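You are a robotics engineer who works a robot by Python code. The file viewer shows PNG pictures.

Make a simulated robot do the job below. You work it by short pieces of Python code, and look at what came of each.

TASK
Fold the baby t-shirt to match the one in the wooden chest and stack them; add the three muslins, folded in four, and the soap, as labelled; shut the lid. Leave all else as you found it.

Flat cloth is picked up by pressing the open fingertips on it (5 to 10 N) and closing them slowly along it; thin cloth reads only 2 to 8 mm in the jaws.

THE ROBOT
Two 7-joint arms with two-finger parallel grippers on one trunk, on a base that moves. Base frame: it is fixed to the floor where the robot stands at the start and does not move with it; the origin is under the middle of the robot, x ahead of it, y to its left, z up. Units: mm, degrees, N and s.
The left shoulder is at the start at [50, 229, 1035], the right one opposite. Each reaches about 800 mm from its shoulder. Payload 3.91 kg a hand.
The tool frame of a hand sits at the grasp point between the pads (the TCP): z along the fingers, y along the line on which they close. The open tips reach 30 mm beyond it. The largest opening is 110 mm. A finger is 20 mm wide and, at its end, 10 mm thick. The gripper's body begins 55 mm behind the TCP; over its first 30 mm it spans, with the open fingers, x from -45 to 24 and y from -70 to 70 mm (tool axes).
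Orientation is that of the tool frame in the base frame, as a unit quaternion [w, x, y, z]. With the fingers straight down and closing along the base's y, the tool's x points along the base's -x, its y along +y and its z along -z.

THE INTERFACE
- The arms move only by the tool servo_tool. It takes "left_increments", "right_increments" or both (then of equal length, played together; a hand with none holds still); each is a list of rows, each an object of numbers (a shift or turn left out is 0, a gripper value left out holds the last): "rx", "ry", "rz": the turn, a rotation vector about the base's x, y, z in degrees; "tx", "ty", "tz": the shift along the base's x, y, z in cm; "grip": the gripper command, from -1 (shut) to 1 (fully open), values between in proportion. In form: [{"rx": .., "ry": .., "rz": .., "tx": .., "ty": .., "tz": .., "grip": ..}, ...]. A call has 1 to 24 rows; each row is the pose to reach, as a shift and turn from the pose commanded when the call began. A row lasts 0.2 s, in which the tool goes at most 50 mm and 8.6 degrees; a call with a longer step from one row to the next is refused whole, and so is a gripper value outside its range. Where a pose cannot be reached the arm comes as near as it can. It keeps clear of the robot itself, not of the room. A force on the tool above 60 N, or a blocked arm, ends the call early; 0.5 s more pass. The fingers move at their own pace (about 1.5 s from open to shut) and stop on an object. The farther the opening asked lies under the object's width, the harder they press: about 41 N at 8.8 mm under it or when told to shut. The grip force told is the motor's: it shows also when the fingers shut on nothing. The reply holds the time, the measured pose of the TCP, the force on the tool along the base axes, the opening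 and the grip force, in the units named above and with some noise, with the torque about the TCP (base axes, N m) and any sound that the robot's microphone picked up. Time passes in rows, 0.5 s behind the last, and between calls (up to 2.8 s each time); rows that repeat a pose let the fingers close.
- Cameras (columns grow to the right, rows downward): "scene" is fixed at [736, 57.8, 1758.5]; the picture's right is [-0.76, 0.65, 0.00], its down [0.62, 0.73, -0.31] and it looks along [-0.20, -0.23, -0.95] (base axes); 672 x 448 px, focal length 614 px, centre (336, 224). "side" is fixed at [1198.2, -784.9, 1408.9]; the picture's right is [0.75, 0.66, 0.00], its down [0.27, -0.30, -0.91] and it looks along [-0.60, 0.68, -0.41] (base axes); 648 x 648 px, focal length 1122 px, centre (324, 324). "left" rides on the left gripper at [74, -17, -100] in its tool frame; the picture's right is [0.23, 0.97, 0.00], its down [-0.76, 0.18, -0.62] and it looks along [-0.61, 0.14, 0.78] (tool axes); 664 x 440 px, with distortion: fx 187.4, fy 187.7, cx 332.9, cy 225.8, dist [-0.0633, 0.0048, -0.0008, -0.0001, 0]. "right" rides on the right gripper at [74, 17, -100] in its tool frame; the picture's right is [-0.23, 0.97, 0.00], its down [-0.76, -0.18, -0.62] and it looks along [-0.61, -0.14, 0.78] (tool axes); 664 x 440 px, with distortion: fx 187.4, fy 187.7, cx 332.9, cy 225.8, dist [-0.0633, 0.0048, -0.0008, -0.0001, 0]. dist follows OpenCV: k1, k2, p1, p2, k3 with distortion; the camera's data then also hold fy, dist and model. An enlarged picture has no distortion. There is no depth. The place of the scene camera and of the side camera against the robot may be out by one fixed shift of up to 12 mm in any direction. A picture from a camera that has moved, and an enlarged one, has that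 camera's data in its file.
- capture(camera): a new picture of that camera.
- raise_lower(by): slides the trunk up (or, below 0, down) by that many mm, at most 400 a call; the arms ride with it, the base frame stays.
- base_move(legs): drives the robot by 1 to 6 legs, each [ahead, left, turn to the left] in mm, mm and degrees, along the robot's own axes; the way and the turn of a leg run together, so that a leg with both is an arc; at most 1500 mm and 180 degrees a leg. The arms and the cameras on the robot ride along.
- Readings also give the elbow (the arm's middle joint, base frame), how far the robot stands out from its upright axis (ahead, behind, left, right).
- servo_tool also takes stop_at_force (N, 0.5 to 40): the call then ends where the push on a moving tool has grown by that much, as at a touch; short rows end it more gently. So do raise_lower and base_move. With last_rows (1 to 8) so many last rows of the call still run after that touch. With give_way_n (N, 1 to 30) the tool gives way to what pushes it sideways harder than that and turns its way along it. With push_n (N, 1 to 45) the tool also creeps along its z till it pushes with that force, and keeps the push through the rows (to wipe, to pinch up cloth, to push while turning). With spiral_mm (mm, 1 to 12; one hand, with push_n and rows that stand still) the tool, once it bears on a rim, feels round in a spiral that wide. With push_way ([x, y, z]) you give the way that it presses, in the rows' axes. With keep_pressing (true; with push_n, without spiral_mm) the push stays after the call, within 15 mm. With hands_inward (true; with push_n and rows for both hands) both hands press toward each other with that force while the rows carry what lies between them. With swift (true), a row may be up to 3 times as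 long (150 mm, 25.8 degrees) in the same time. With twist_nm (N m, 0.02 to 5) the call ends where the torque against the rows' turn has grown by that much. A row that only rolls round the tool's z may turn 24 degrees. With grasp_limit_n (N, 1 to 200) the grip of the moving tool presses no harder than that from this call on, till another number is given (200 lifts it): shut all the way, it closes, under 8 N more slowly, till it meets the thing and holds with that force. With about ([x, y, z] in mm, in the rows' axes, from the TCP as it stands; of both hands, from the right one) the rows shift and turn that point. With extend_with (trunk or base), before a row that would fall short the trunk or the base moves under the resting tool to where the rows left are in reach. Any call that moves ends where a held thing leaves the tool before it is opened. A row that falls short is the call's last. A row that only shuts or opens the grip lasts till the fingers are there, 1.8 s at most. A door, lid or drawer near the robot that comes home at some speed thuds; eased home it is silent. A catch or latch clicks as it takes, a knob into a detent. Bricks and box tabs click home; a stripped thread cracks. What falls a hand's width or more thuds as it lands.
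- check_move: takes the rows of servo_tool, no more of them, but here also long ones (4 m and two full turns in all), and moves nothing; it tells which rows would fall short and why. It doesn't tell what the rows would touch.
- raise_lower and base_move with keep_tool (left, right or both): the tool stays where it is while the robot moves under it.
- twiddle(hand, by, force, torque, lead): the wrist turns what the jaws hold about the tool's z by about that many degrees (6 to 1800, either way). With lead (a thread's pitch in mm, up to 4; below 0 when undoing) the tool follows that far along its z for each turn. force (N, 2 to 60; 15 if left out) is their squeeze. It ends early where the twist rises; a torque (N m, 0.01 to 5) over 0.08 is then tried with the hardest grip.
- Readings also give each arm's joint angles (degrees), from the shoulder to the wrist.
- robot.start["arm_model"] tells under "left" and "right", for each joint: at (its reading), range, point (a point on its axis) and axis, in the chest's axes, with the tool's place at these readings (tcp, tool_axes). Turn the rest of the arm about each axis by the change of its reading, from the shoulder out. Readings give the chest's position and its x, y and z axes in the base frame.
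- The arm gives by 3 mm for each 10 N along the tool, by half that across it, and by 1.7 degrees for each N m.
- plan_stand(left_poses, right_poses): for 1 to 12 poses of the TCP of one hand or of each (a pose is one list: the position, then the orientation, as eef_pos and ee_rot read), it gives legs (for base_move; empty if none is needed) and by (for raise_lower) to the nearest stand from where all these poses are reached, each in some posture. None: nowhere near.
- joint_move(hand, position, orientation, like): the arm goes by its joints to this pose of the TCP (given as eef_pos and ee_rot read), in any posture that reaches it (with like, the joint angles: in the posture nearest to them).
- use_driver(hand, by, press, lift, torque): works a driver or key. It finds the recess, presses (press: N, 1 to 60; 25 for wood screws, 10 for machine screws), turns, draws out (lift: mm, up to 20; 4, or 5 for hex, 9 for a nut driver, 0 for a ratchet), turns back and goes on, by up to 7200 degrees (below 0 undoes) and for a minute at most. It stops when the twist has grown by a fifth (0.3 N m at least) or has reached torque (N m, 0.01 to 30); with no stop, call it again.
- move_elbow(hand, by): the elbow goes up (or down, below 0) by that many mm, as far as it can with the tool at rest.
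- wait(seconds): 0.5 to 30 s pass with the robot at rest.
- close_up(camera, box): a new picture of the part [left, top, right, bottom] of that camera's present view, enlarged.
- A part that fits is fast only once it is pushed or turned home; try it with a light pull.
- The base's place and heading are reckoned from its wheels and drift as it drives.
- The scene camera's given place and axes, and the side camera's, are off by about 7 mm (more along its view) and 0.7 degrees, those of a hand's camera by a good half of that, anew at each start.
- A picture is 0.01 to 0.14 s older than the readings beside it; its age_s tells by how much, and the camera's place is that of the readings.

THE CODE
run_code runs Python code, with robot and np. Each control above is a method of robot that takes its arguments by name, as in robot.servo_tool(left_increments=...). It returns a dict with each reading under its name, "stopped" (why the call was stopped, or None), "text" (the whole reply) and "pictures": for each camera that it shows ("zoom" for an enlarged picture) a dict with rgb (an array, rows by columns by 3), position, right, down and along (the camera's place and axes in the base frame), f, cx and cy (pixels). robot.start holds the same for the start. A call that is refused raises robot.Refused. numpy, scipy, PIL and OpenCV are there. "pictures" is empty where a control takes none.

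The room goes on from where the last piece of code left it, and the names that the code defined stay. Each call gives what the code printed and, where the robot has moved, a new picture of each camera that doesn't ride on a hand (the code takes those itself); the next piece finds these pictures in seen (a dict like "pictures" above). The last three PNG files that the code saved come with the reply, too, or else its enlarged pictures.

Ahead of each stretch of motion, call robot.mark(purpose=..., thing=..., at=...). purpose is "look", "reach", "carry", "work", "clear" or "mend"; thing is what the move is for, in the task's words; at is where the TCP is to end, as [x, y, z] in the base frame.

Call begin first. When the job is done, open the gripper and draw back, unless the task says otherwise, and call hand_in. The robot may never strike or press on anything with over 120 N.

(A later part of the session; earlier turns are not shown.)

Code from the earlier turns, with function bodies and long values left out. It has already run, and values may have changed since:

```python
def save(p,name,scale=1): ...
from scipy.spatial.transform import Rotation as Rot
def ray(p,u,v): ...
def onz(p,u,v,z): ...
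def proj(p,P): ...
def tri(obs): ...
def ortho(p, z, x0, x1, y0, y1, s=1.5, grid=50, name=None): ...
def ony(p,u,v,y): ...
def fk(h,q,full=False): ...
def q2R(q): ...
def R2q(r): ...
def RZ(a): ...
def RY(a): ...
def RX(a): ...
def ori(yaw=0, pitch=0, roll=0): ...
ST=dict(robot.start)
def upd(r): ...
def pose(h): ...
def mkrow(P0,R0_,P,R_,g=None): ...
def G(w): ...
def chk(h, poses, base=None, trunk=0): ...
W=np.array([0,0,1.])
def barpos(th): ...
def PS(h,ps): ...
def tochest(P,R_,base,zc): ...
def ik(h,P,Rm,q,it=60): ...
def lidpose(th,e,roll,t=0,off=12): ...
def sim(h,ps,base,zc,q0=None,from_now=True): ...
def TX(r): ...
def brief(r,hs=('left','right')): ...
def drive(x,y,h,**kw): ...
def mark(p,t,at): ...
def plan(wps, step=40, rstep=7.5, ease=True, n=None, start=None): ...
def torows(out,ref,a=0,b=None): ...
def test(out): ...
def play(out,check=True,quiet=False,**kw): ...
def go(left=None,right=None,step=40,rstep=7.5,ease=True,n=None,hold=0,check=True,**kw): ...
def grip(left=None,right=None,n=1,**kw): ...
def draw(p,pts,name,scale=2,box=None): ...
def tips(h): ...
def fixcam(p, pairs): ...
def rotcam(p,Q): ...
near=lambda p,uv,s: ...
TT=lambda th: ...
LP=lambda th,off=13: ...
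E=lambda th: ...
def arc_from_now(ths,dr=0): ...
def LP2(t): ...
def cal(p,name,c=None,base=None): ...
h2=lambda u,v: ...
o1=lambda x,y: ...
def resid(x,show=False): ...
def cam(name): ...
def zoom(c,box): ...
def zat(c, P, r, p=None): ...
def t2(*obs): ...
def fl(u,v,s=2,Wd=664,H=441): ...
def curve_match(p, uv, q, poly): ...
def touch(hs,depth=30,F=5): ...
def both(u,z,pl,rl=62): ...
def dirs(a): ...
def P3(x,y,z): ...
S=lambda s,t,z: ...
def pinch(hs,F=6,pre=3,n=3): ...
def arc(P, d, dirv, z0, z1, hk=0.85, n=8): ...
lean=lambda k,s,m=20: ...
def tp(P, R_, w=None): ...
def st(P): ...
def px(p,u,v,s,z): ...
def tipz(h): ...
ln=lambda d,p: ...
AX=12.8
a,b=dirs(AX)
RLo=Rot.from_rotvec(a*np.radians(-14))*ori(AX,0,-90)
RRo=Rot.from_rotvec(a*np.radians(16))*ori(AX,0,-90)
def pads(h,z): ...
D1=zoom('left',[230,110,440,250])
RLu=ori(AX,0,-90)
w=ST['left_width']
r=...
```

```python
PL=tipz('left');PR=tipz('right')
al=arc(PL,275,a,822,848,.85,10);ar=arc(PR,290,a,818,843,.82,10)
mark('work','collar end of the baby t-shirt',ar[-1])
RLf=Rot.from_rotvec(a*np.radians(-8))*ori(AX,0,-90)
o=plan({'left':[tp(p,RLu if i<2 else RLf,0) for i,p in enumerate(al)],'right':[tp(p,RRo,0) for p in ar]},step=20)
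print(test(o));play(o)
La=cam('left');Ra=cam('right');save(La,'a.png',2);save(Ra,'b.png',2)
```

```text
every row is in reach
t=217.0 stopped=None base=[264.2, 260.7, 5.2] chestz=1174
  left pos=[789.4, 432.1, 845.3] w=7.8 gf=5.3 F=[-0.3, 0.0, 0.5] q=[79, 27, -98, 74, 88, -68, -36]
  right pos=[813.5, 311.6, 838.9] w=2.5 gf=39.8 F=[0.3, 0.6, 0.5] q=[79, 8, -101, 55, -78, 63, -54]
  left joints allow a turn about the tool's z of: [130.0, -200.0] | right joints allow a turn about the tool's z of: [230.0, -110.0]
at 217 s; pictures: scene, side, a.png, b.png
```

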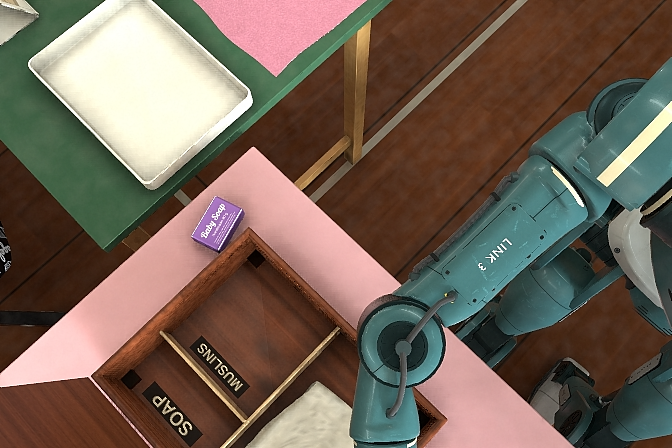

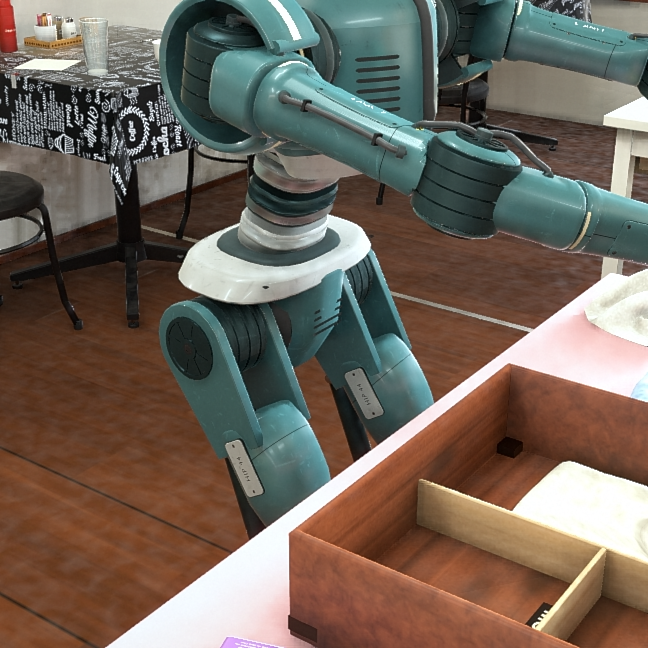

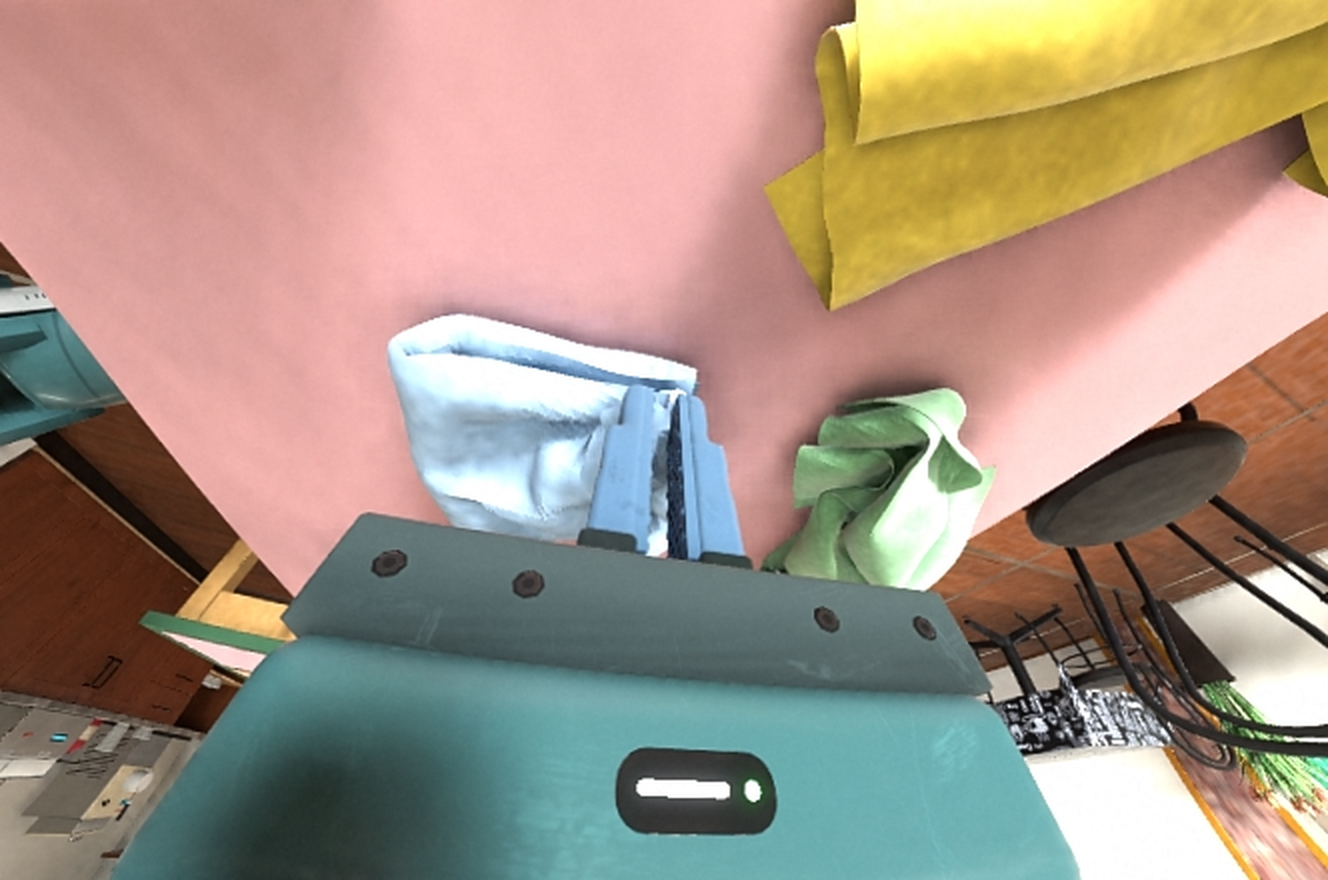

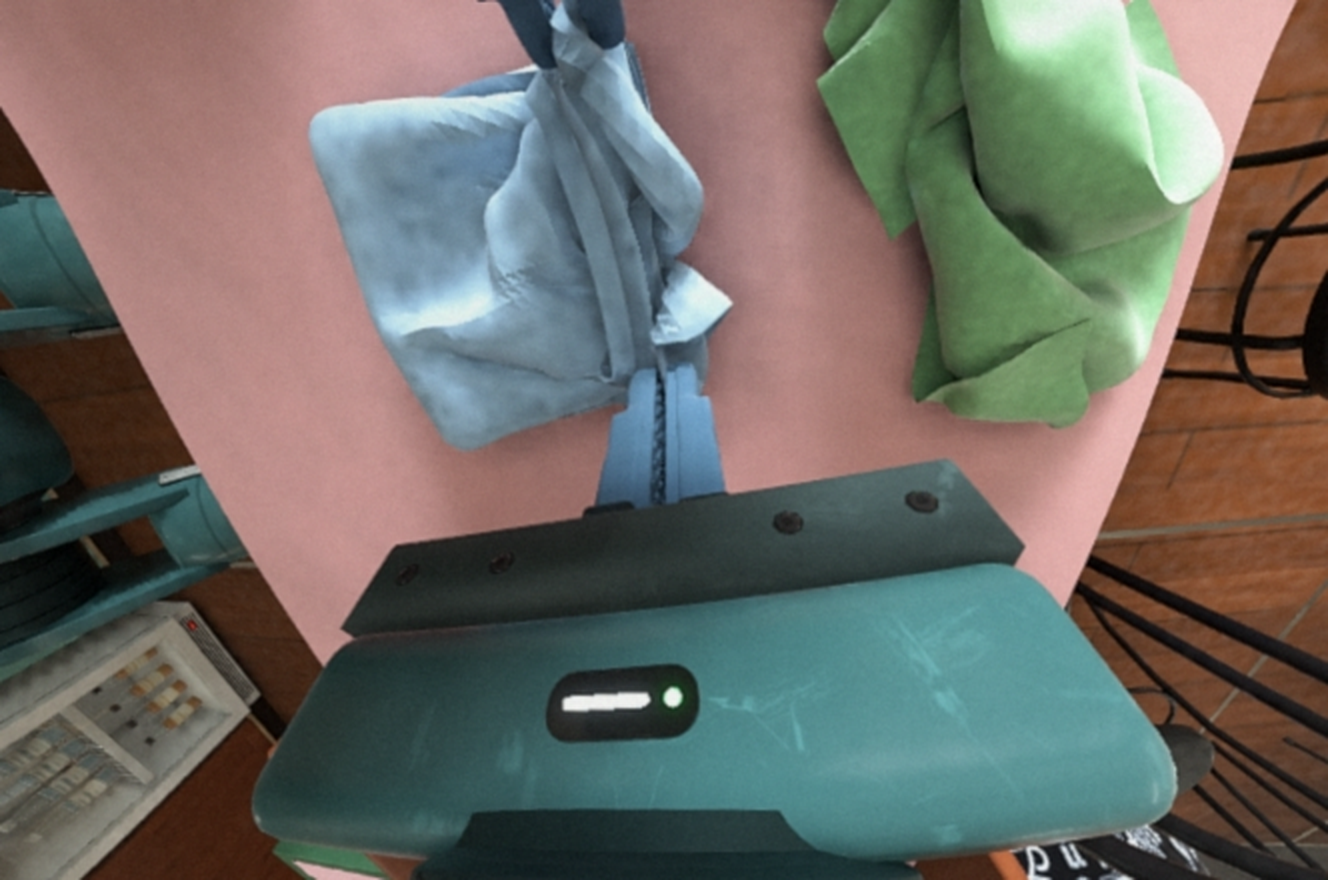

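```python
D1=zoom('right',[145,0,400,240]);save(D1,'a.png',2)
D2=zoom('right',[250,100,400,220]);save(D2,'b.png',2)
D3=zoom('left',[185,145,375,285]);save(D3,'c.png',2)
```

```text
at 217 s; pictures: a.png, b.png, c.png
```

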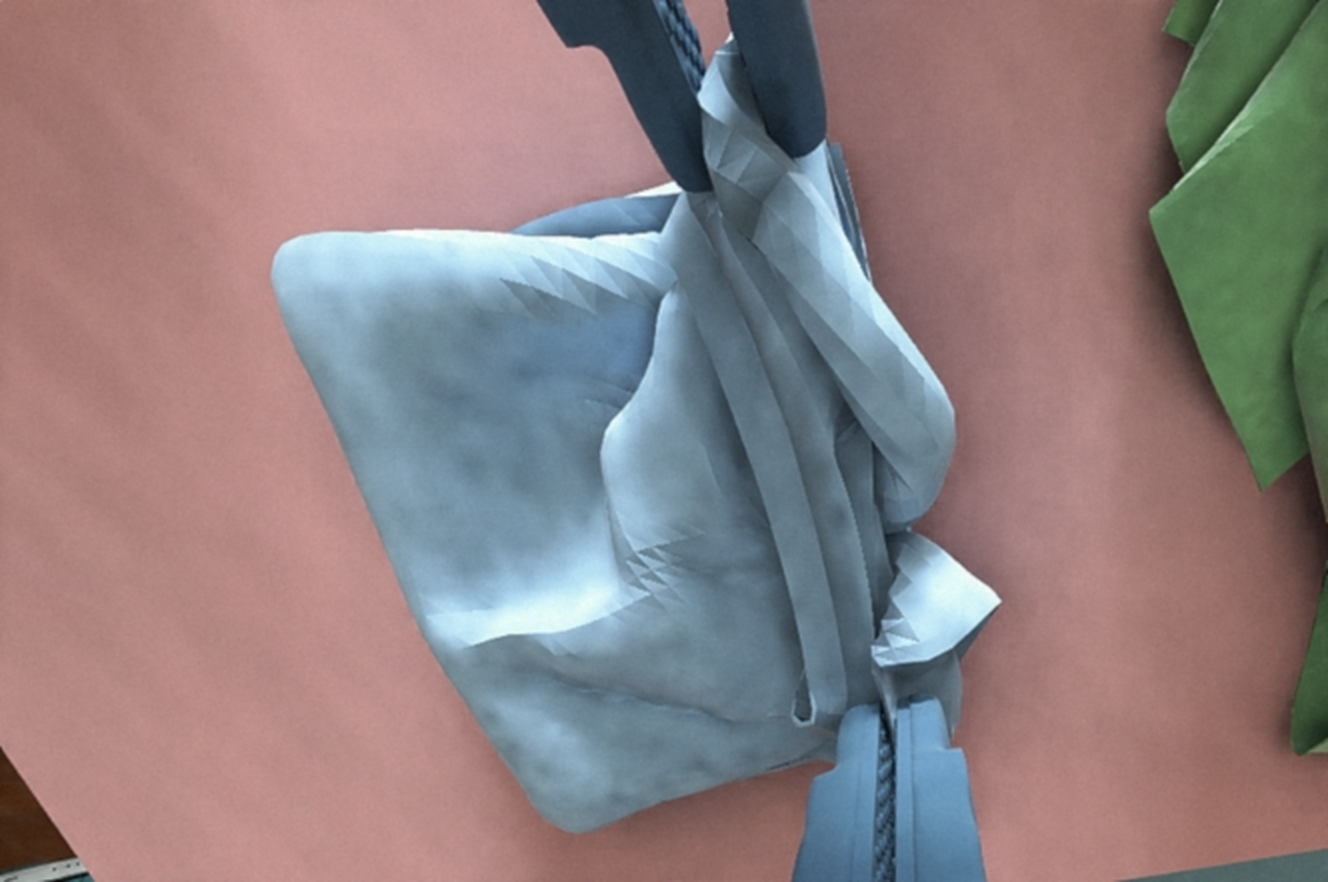

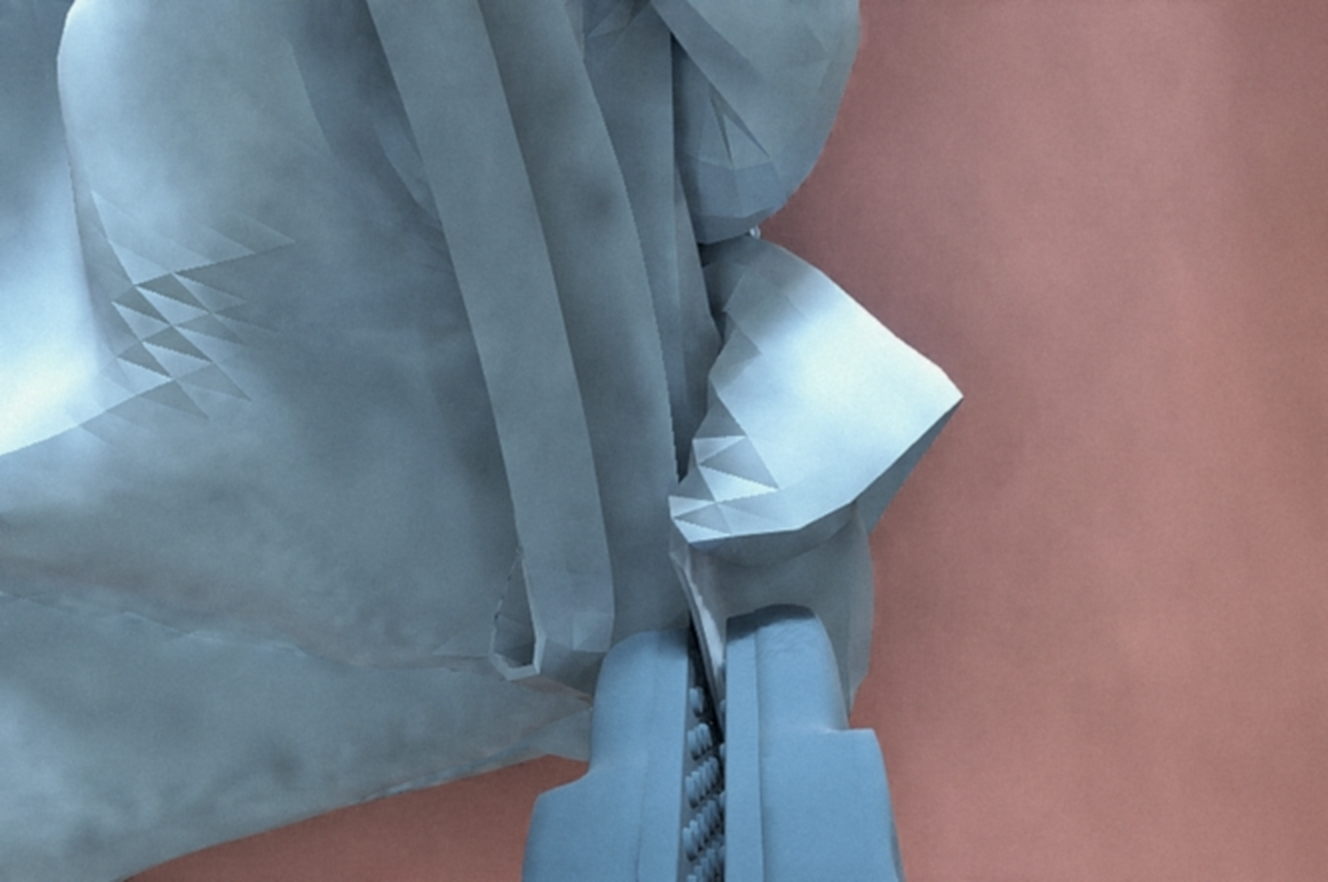

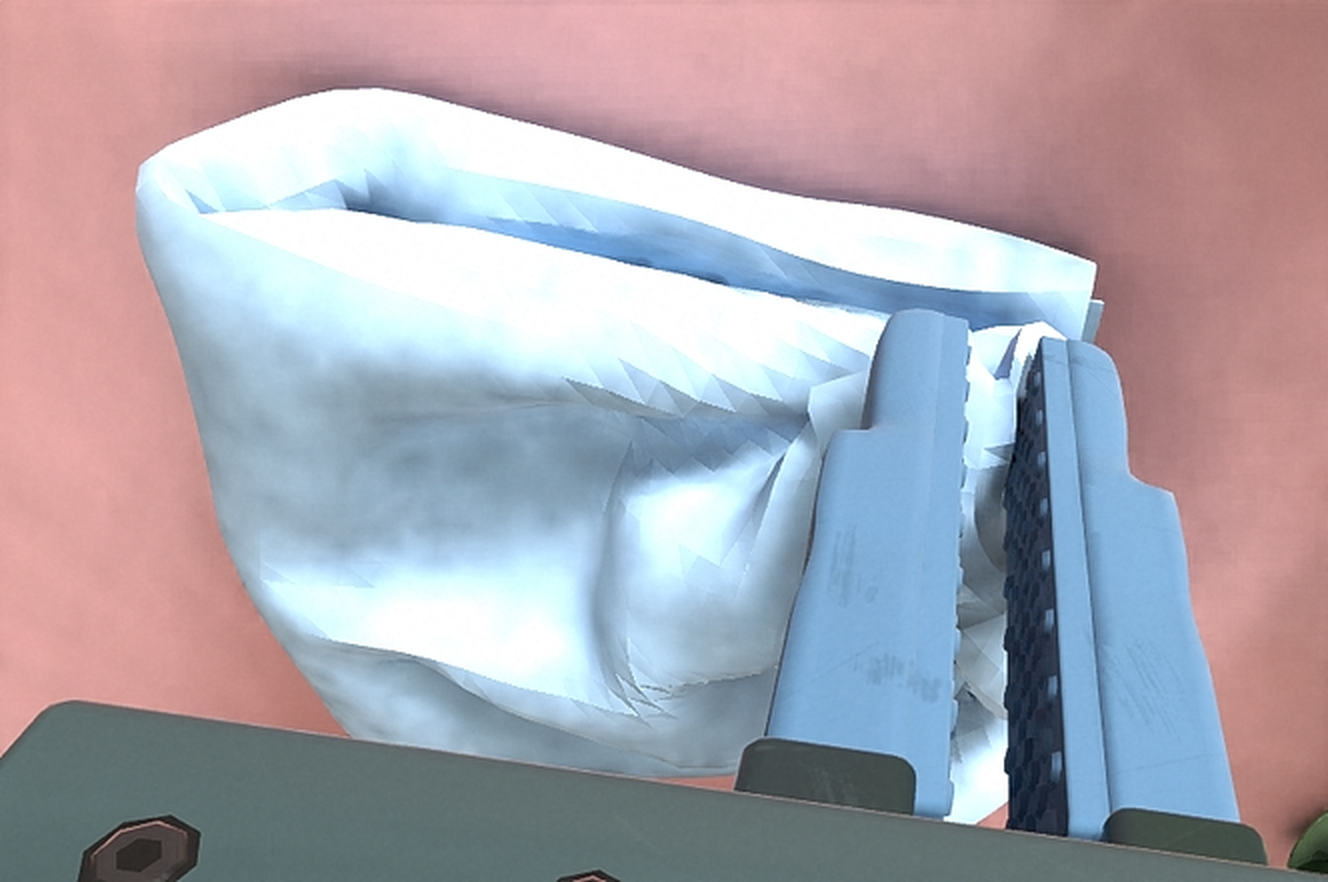

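```python
AX=12.8;a,b=dirs(AX)
print('L: hem corner',st(px(D3,1096,263,2,787)),'fold near',st(px(D3,137,185,2,808)),'bottom',st(px(D3,360,88,2,787)),'tips',st(tipz('left')))
print('R: fold corners',st(px(D1,273,270,2,808)),st(px(D1,560,828,2,800)),'hem L',st(px(D1,841,148,2,785)),'tips',st(tipz('right')))
print('fold corner L',tri([(D1,*h2(280,250)),(D3,*h2(141,165))]))
print('bulge',tri([(D1,*h2(604,432)),(D3,*h2(630,495))]))
print('sleeve tip',st(px(D1,1000,602,2,805)),st(px(D1,955,420,2,805)),'neck tip R',st(px(D1,805,722,2,815)))
```

```text
L: hem corner (334, 66) fold near (215, 62) bottom (233, 69) tips (320, 60)
R: fold corners (210, 70) (208, -60) hem L (329, 70) tips (317, -51)
fold corner L (array([689.3, 414.7, 813.4]), [0.7, 0.7])
bulge (array([749.7, 385. , 812.5]), [2.3, 2.3])
sleeve tip (346, -25) (342, 13) neck tip R (294, -42)
at 217 s; pictures: none, as the robot has not moved
```

```python
PL=tipz('left');PR=tipz('right')
def sh(P,ds,z): Q=P+ds*a;Q[2]=z;return Q
seq=[(-40,915),(-105,955),(-155,945)]
mark('mend','collar end of the baby t-shirt',sh(PR,-60,835))
go(left=[tp(sh(PL,d,z+4),RLf,0) for d,z in seq],right=[tp(sh(PR,d,z),RRo,0) for d,z in seq],step=20)
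D3=cam('left');save(D3,'a.png',1.5)
D1=cam('right');save(D1,'b.png',1.5)
save(zoom('side',[540,230,648,400]),'c.png',1.3)
```

```text
t=219.8 stopped=None base=[264.2, 260.7, 5.2] chestz=1174
  left pos=[637.5, 398.3, 948.8] w=7.8 gf=5.6 F=[-0.3, 0.1, -0.1] q=[90, 41, -98, 118, 88, -75, -5]
  right pos=[662.2, 277.3, 943.5] w=2.5 gf=40.1 F=[0.4, 0.7, -0.1] q=[94, 28, -103, 108, -84, 63, -20]
  left joints allow a turn about the tool's z of: [160.0, -170.0] | right joints allow a turn about the tool's z of: [220.0, -150.0]
at 221 s; pictures: scene, side, a.png, b.png, c.png
```

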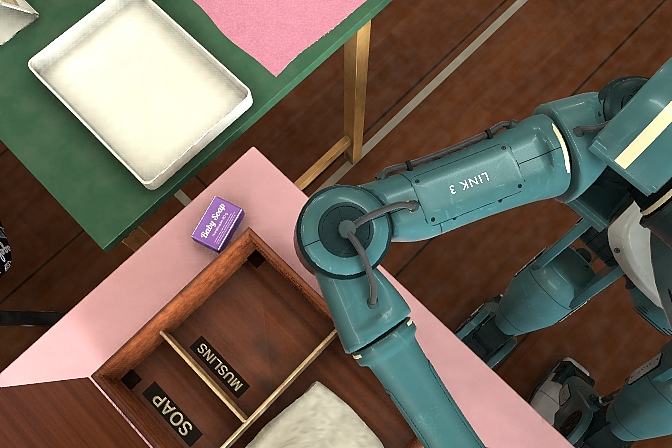

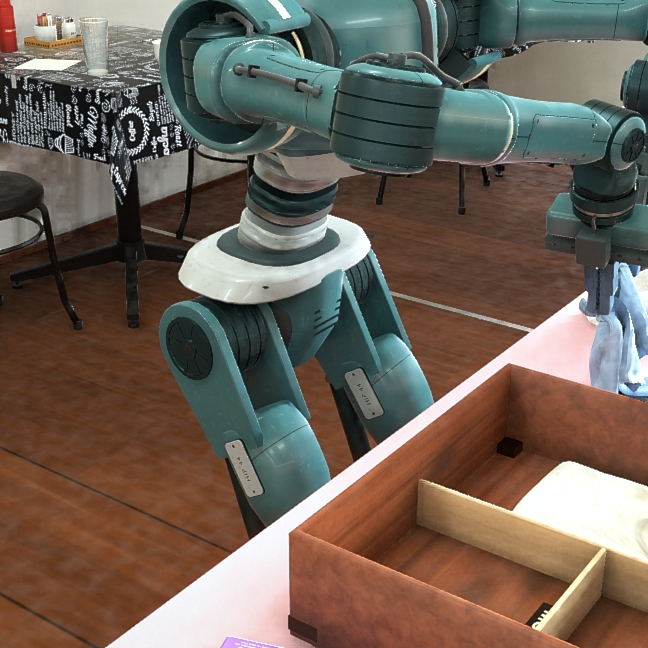

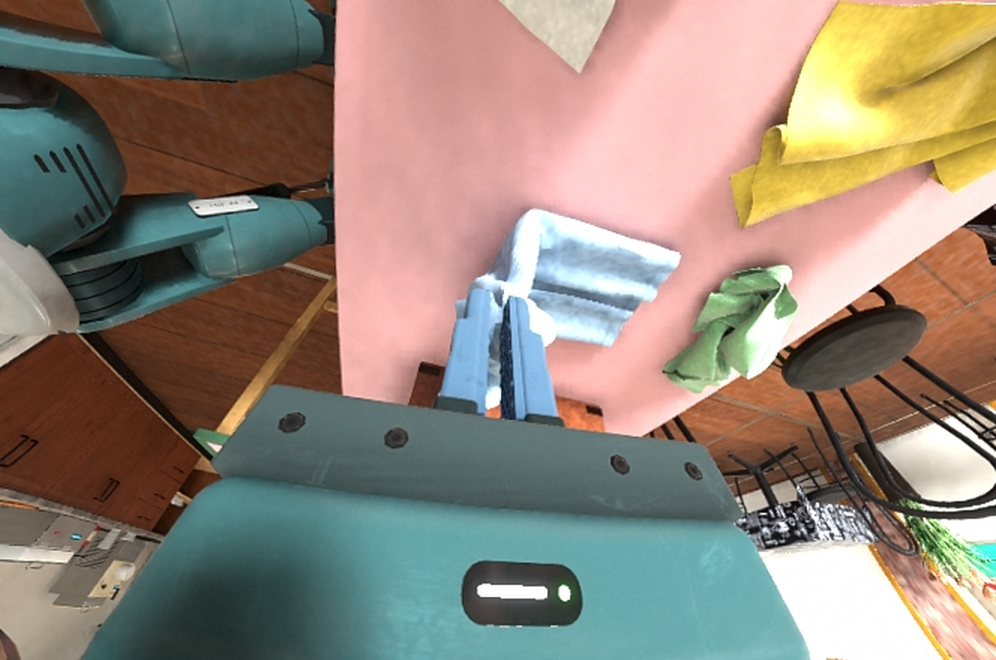

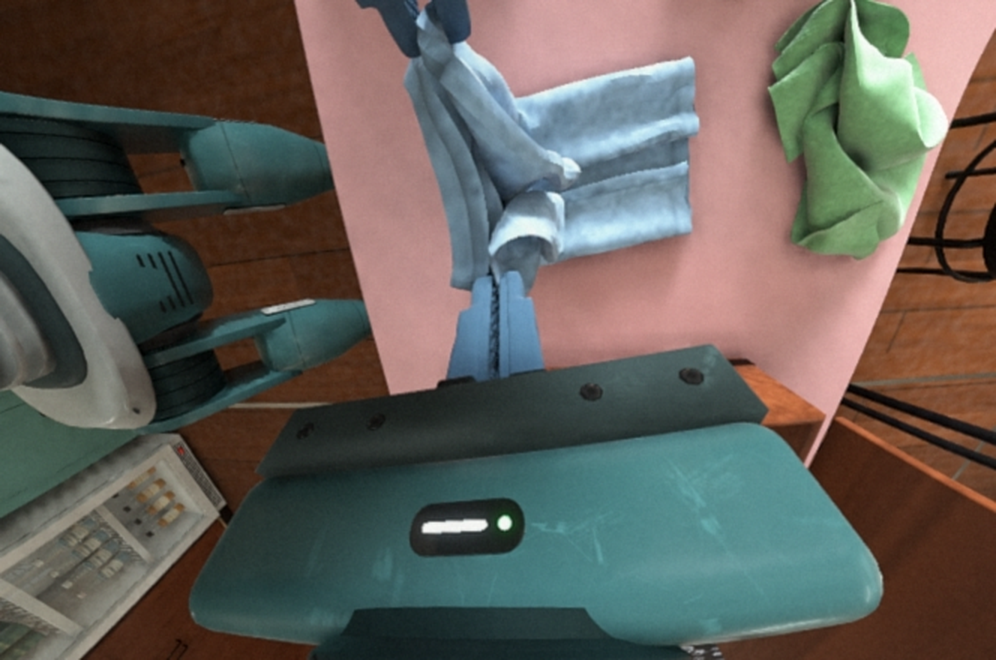

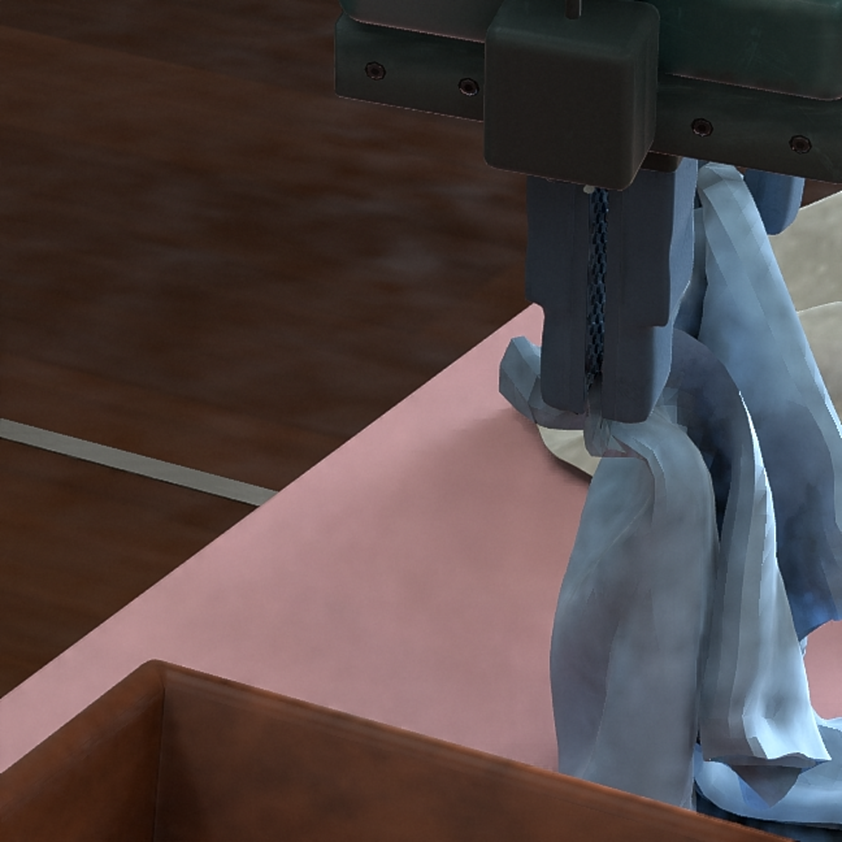

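```python
seq=[(-125,915),(-90,872),(-58,840)]
pit=lambda R_,d: Rot.from_rotvec(b*np.radians(d))*R_
o=plan({'left':[tp(sh(PL,d,z+4),pit(RLf,k),0) for (d,z),k in zip(seq,(8,16,22))],'right':[tp(sh(PR,d,z),pit(RRo,k),0) for (d,z),k in zip(seq,(8,16,22))]},step=16)
print(pit(RLf,22).apply([0,0,1]),test(o));play(o)
D3=cam('left');save(D3,'a.png',1.5)
D1=cam('right');save(D1,'b.png',1.5)
```

```text
[-0.33090874 -0.2179004  -0.91816057] every row is in reach
t=223.4 stopped=None base=[264.2, 260.7, 5.2] chestz=1173
  left pos=[744.1, 422.0, 841.4] w=7.6 gf=4.9 F=[-0.2, -0.4, 0.1] q=[77, 23, -97, 64, 107, -82, -43]
  right pos=[768.3, 301.5, 836.7] w=2.5 gf=38.8 F=[0.1, 0.7, -0.3] q=[76, 2, -100, 41, -66, 83, -59]
  left joints allow a turn about the tool's z of: [130.0, -220.0] | right joints allow a turn about the tool's z of: [240.0, -110.0]
at 223 s; pictures: scene, side, a.png, b.png
```

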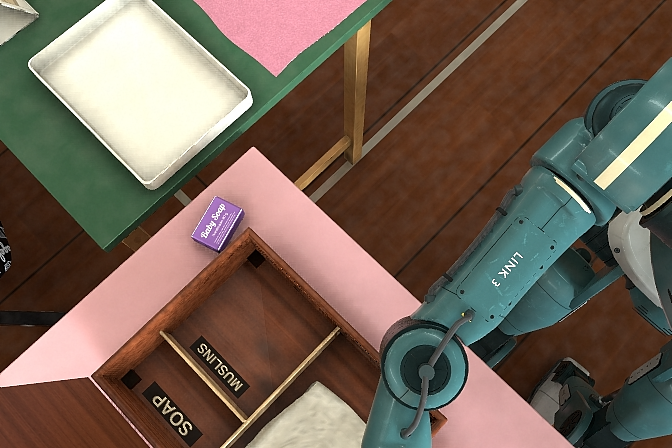

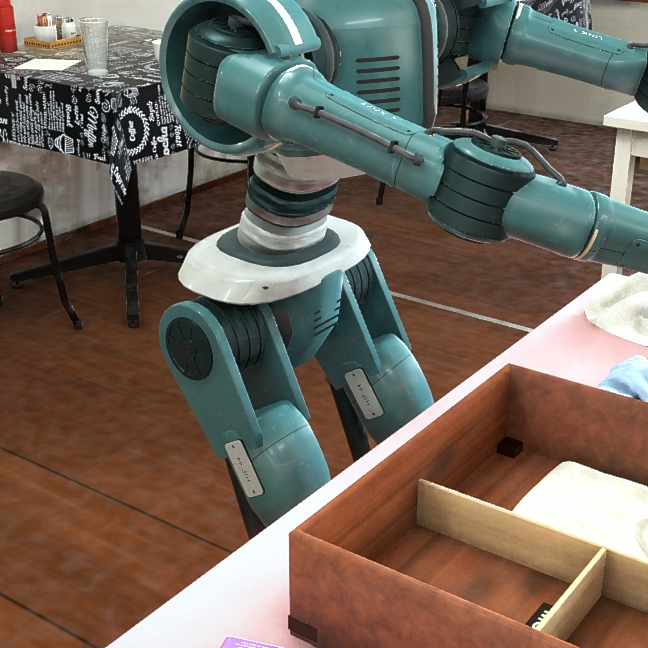

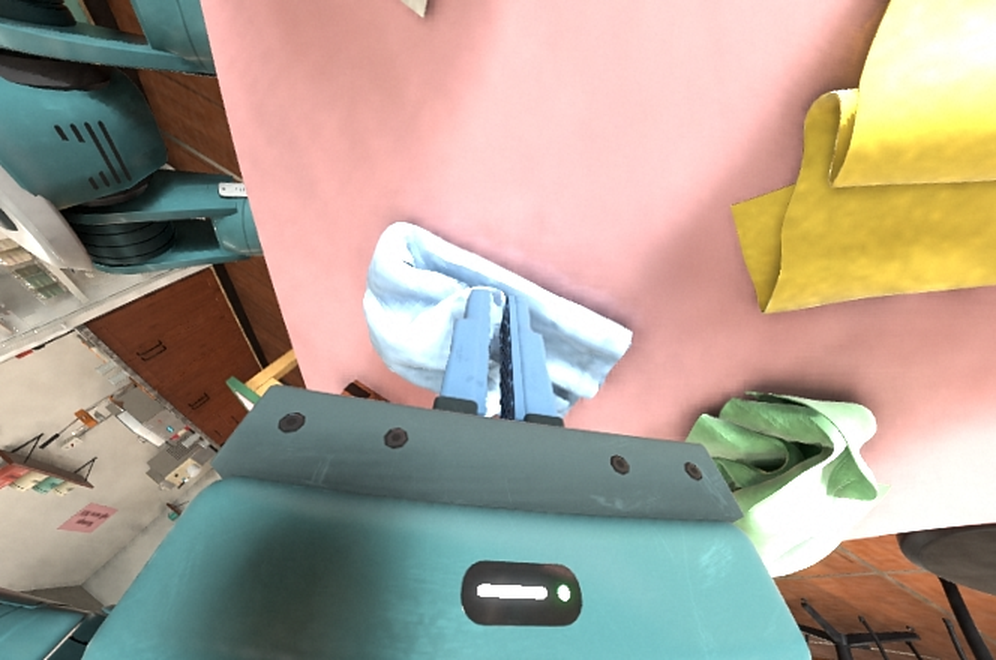

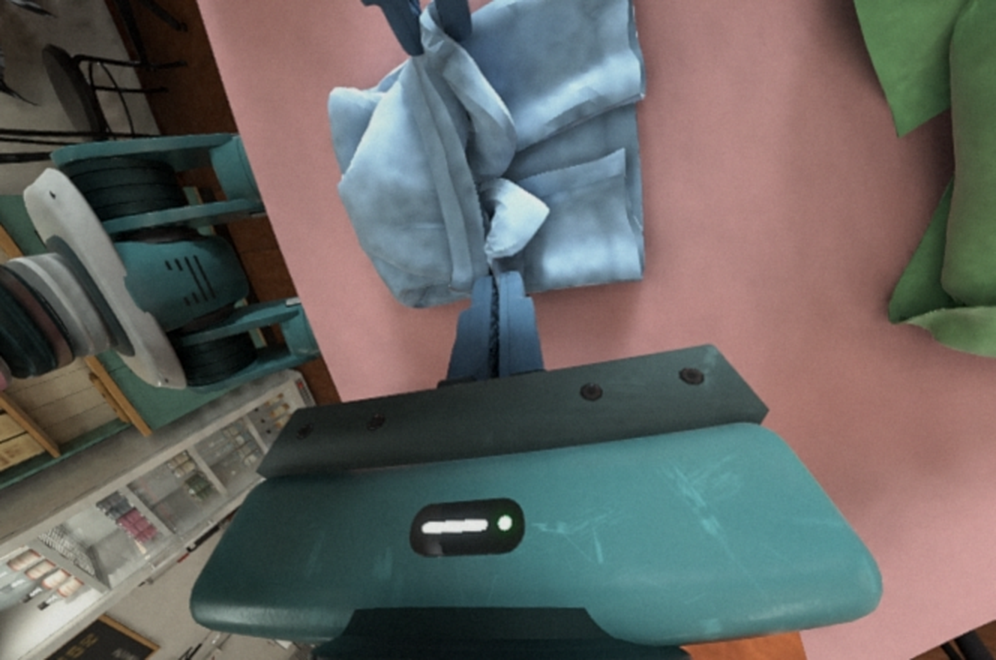

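```python
D3=zoom('left',[230,135,435,285]);save(D3,'a.png',2)
D1=zoom('right',[205,0,445,215]);save(D1,'b.png',2)
save(zoom('side',[580,335,648,410]),'c.png',1.3)
Lc=cam('left');Rc=cam('right')
print('L hem',st(px(Lc,632,331,1.5,787)),'bottom',st(px(Lc,400,222,1.5,787)),'tips',st(tipz('left')),st(tipz('right')))
print('R hem',st(px(Rc,643,278,1.5,784)),'fold R',st(px(Rc,410,305,1.5,795)),'fold L',st(px(Rc,330,95,1.5,795)),'bulge',st(px(Rc,339,185,1.5,815)))
```

```text
L hem (333, 66) bottom (184, 70) tips (263, 60) (260, -51)
R hem (327, -58) fold R (176, -57) fold L (167, 77) bulge (173, 24)
at 223 s; pictures: a.png, b.png, c.png
```

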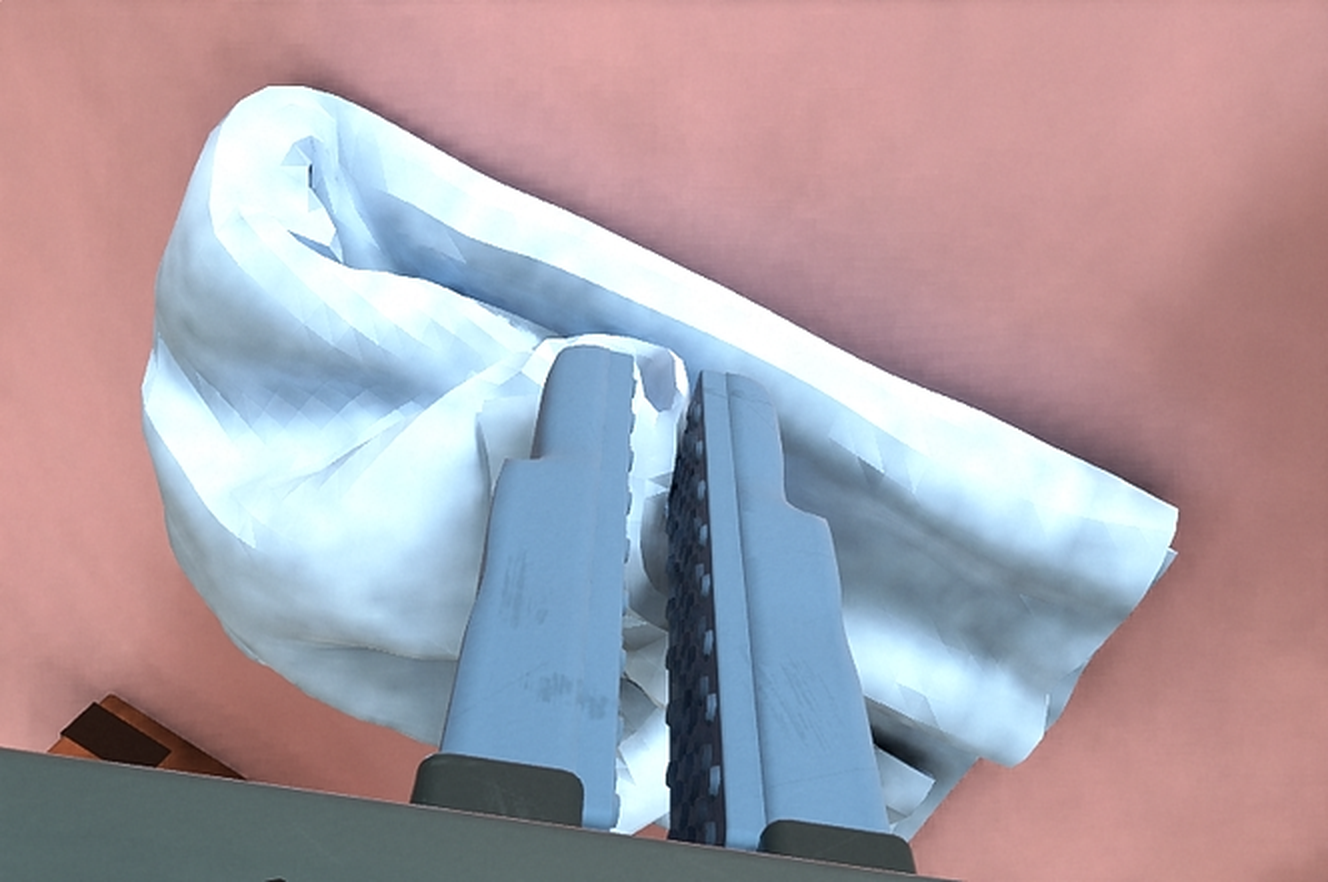

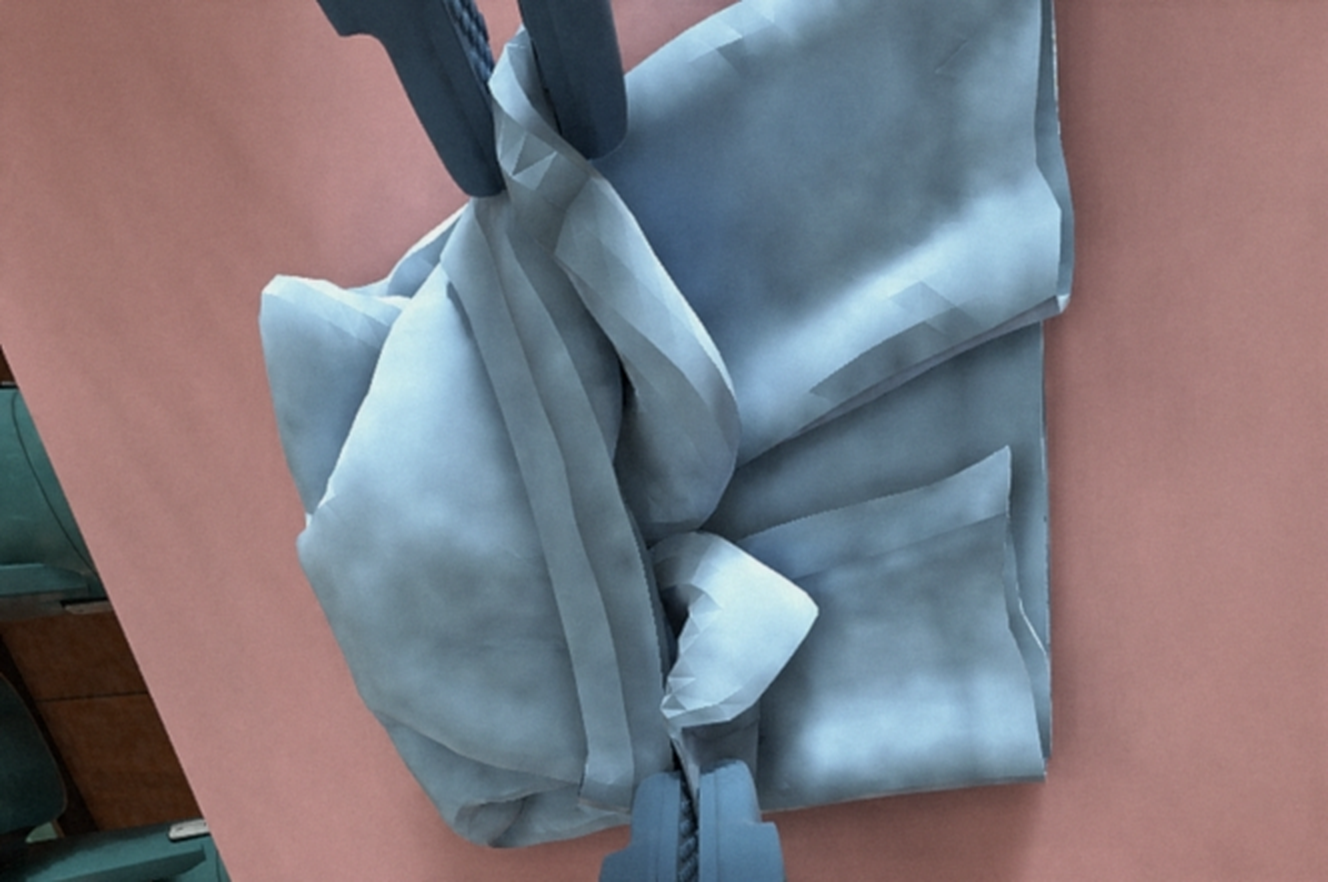

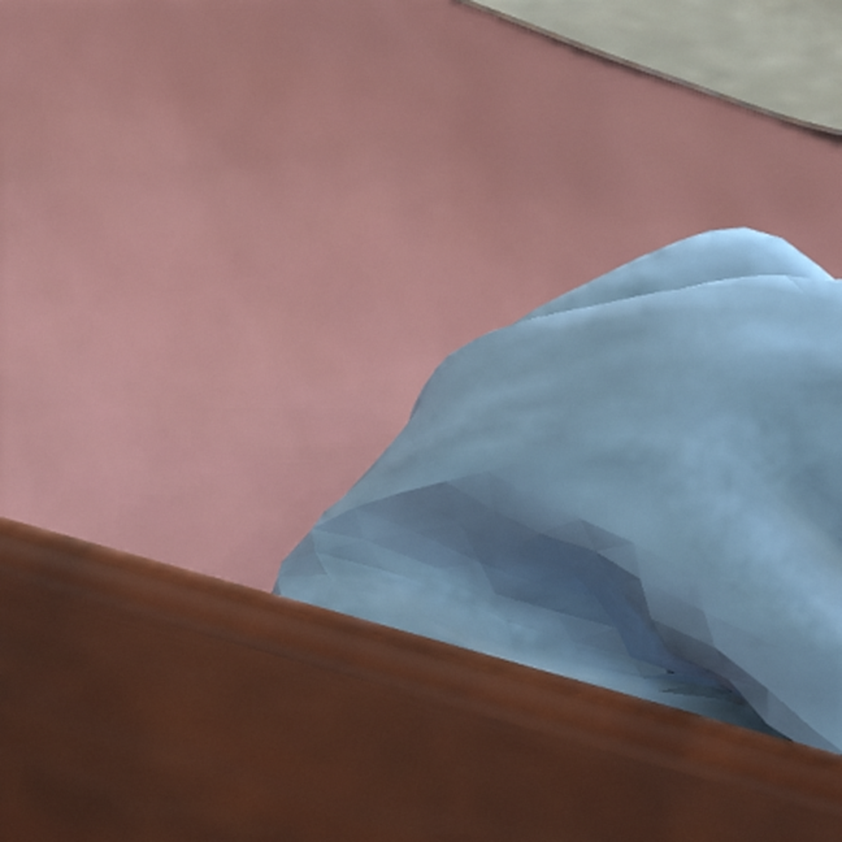

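```python
PL=tipz('left');PR=tipz('right');RLc=pose('left')[1];RRc=pose('right')[1]
go(left=[tp(sh(PL,18,838),RLc)],right=[tp(sh(PR,16,833),pit(RRo,18))],step=9)
PL,RLc=pose('left');PR,RRc=pose('right')
mark('clear','collar end of the baby t-shirt',[740,300,950])
grip(left=24,right=22)
o=plan({'left':[(PL+40*W+8*a,pit(RLf,12),24),([750,490,930],ori(AX,0,-90),40)],'right':[(PR+40*W+4*a,pit(RRo,8),22),([755,310,940],ori(AX,0,-90),60)]},step=28);print(test(o));play(o)
D1=zat('right',[735,355,800],120);save(D1,'b.png',2)
D3=zat('left',[735,355,800],120);save(D3,'a.png',2)
```

```text
t=224.6 stopped=None base=[264.2, 260.7, 5.2] chestz=1173
  left pos=[761.1, 425.6, 835.9] w=7.6 gf=5.3 F=[0.0, 0.3, 0.4] q=[76, 20, -97, 57, 107, -84, -47]
  right pos=[782.4, 305.0, 830.3] w=2.5 gf=39.2 F=[0.0, 0.4, 0.1] q=[76, 0, -100, 38, -67, 81, -62]
  left joints allow a turn about the tool's z of: [120.0, -230.0] | right joints allow a turn about the tool's z of: [240.0, -110.0]
t=225.5 stopped=None base=[264.2, 260.7, 5.2] chestz=1173
  left pos=[761.7, 426.2, 835.8] w=23.5 gf=0.0 F=[0.2, 0.8, 0.2] q=[76, 20, -97, 56, 107, -84, -48]
  right pos=[782.5, 304.6, 830.3] w=21.4 gf=0.0 F=[0.3, 0.2, -0.4] q=[76, 0, -100, 38, -67, 81, -62]
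  left joints allow a turn about the tool's z of: [120.0, -230.0] | right joints allow a turn about the tool's z of: [240.0, -110.0]
every row is in reach
t=227.3 stopped=None base=[264.2, 260.7, 5.2] chestz=1172
  left pos=[750.2, 489.5, 930.6] w=39.7 gf=0.0 F=[-0.2, 0.0, -0.1] q=[91, 38, -101, 90, 91, -80, -30]
  right pos=[754.2, 309.3, 939.9] w=59.4 gf=0.2 F=[0.0, -0.3, -0.1] q=[97, 8, -108, 77, -80, 75, -31]
  left joints allow a turn about the tool's z of: [140.0, -200.0] | right joints allow a turn about the tool's z of: [220.0, -140.0]
at 227 s; pictures: scene, side, b.png, a.png
```

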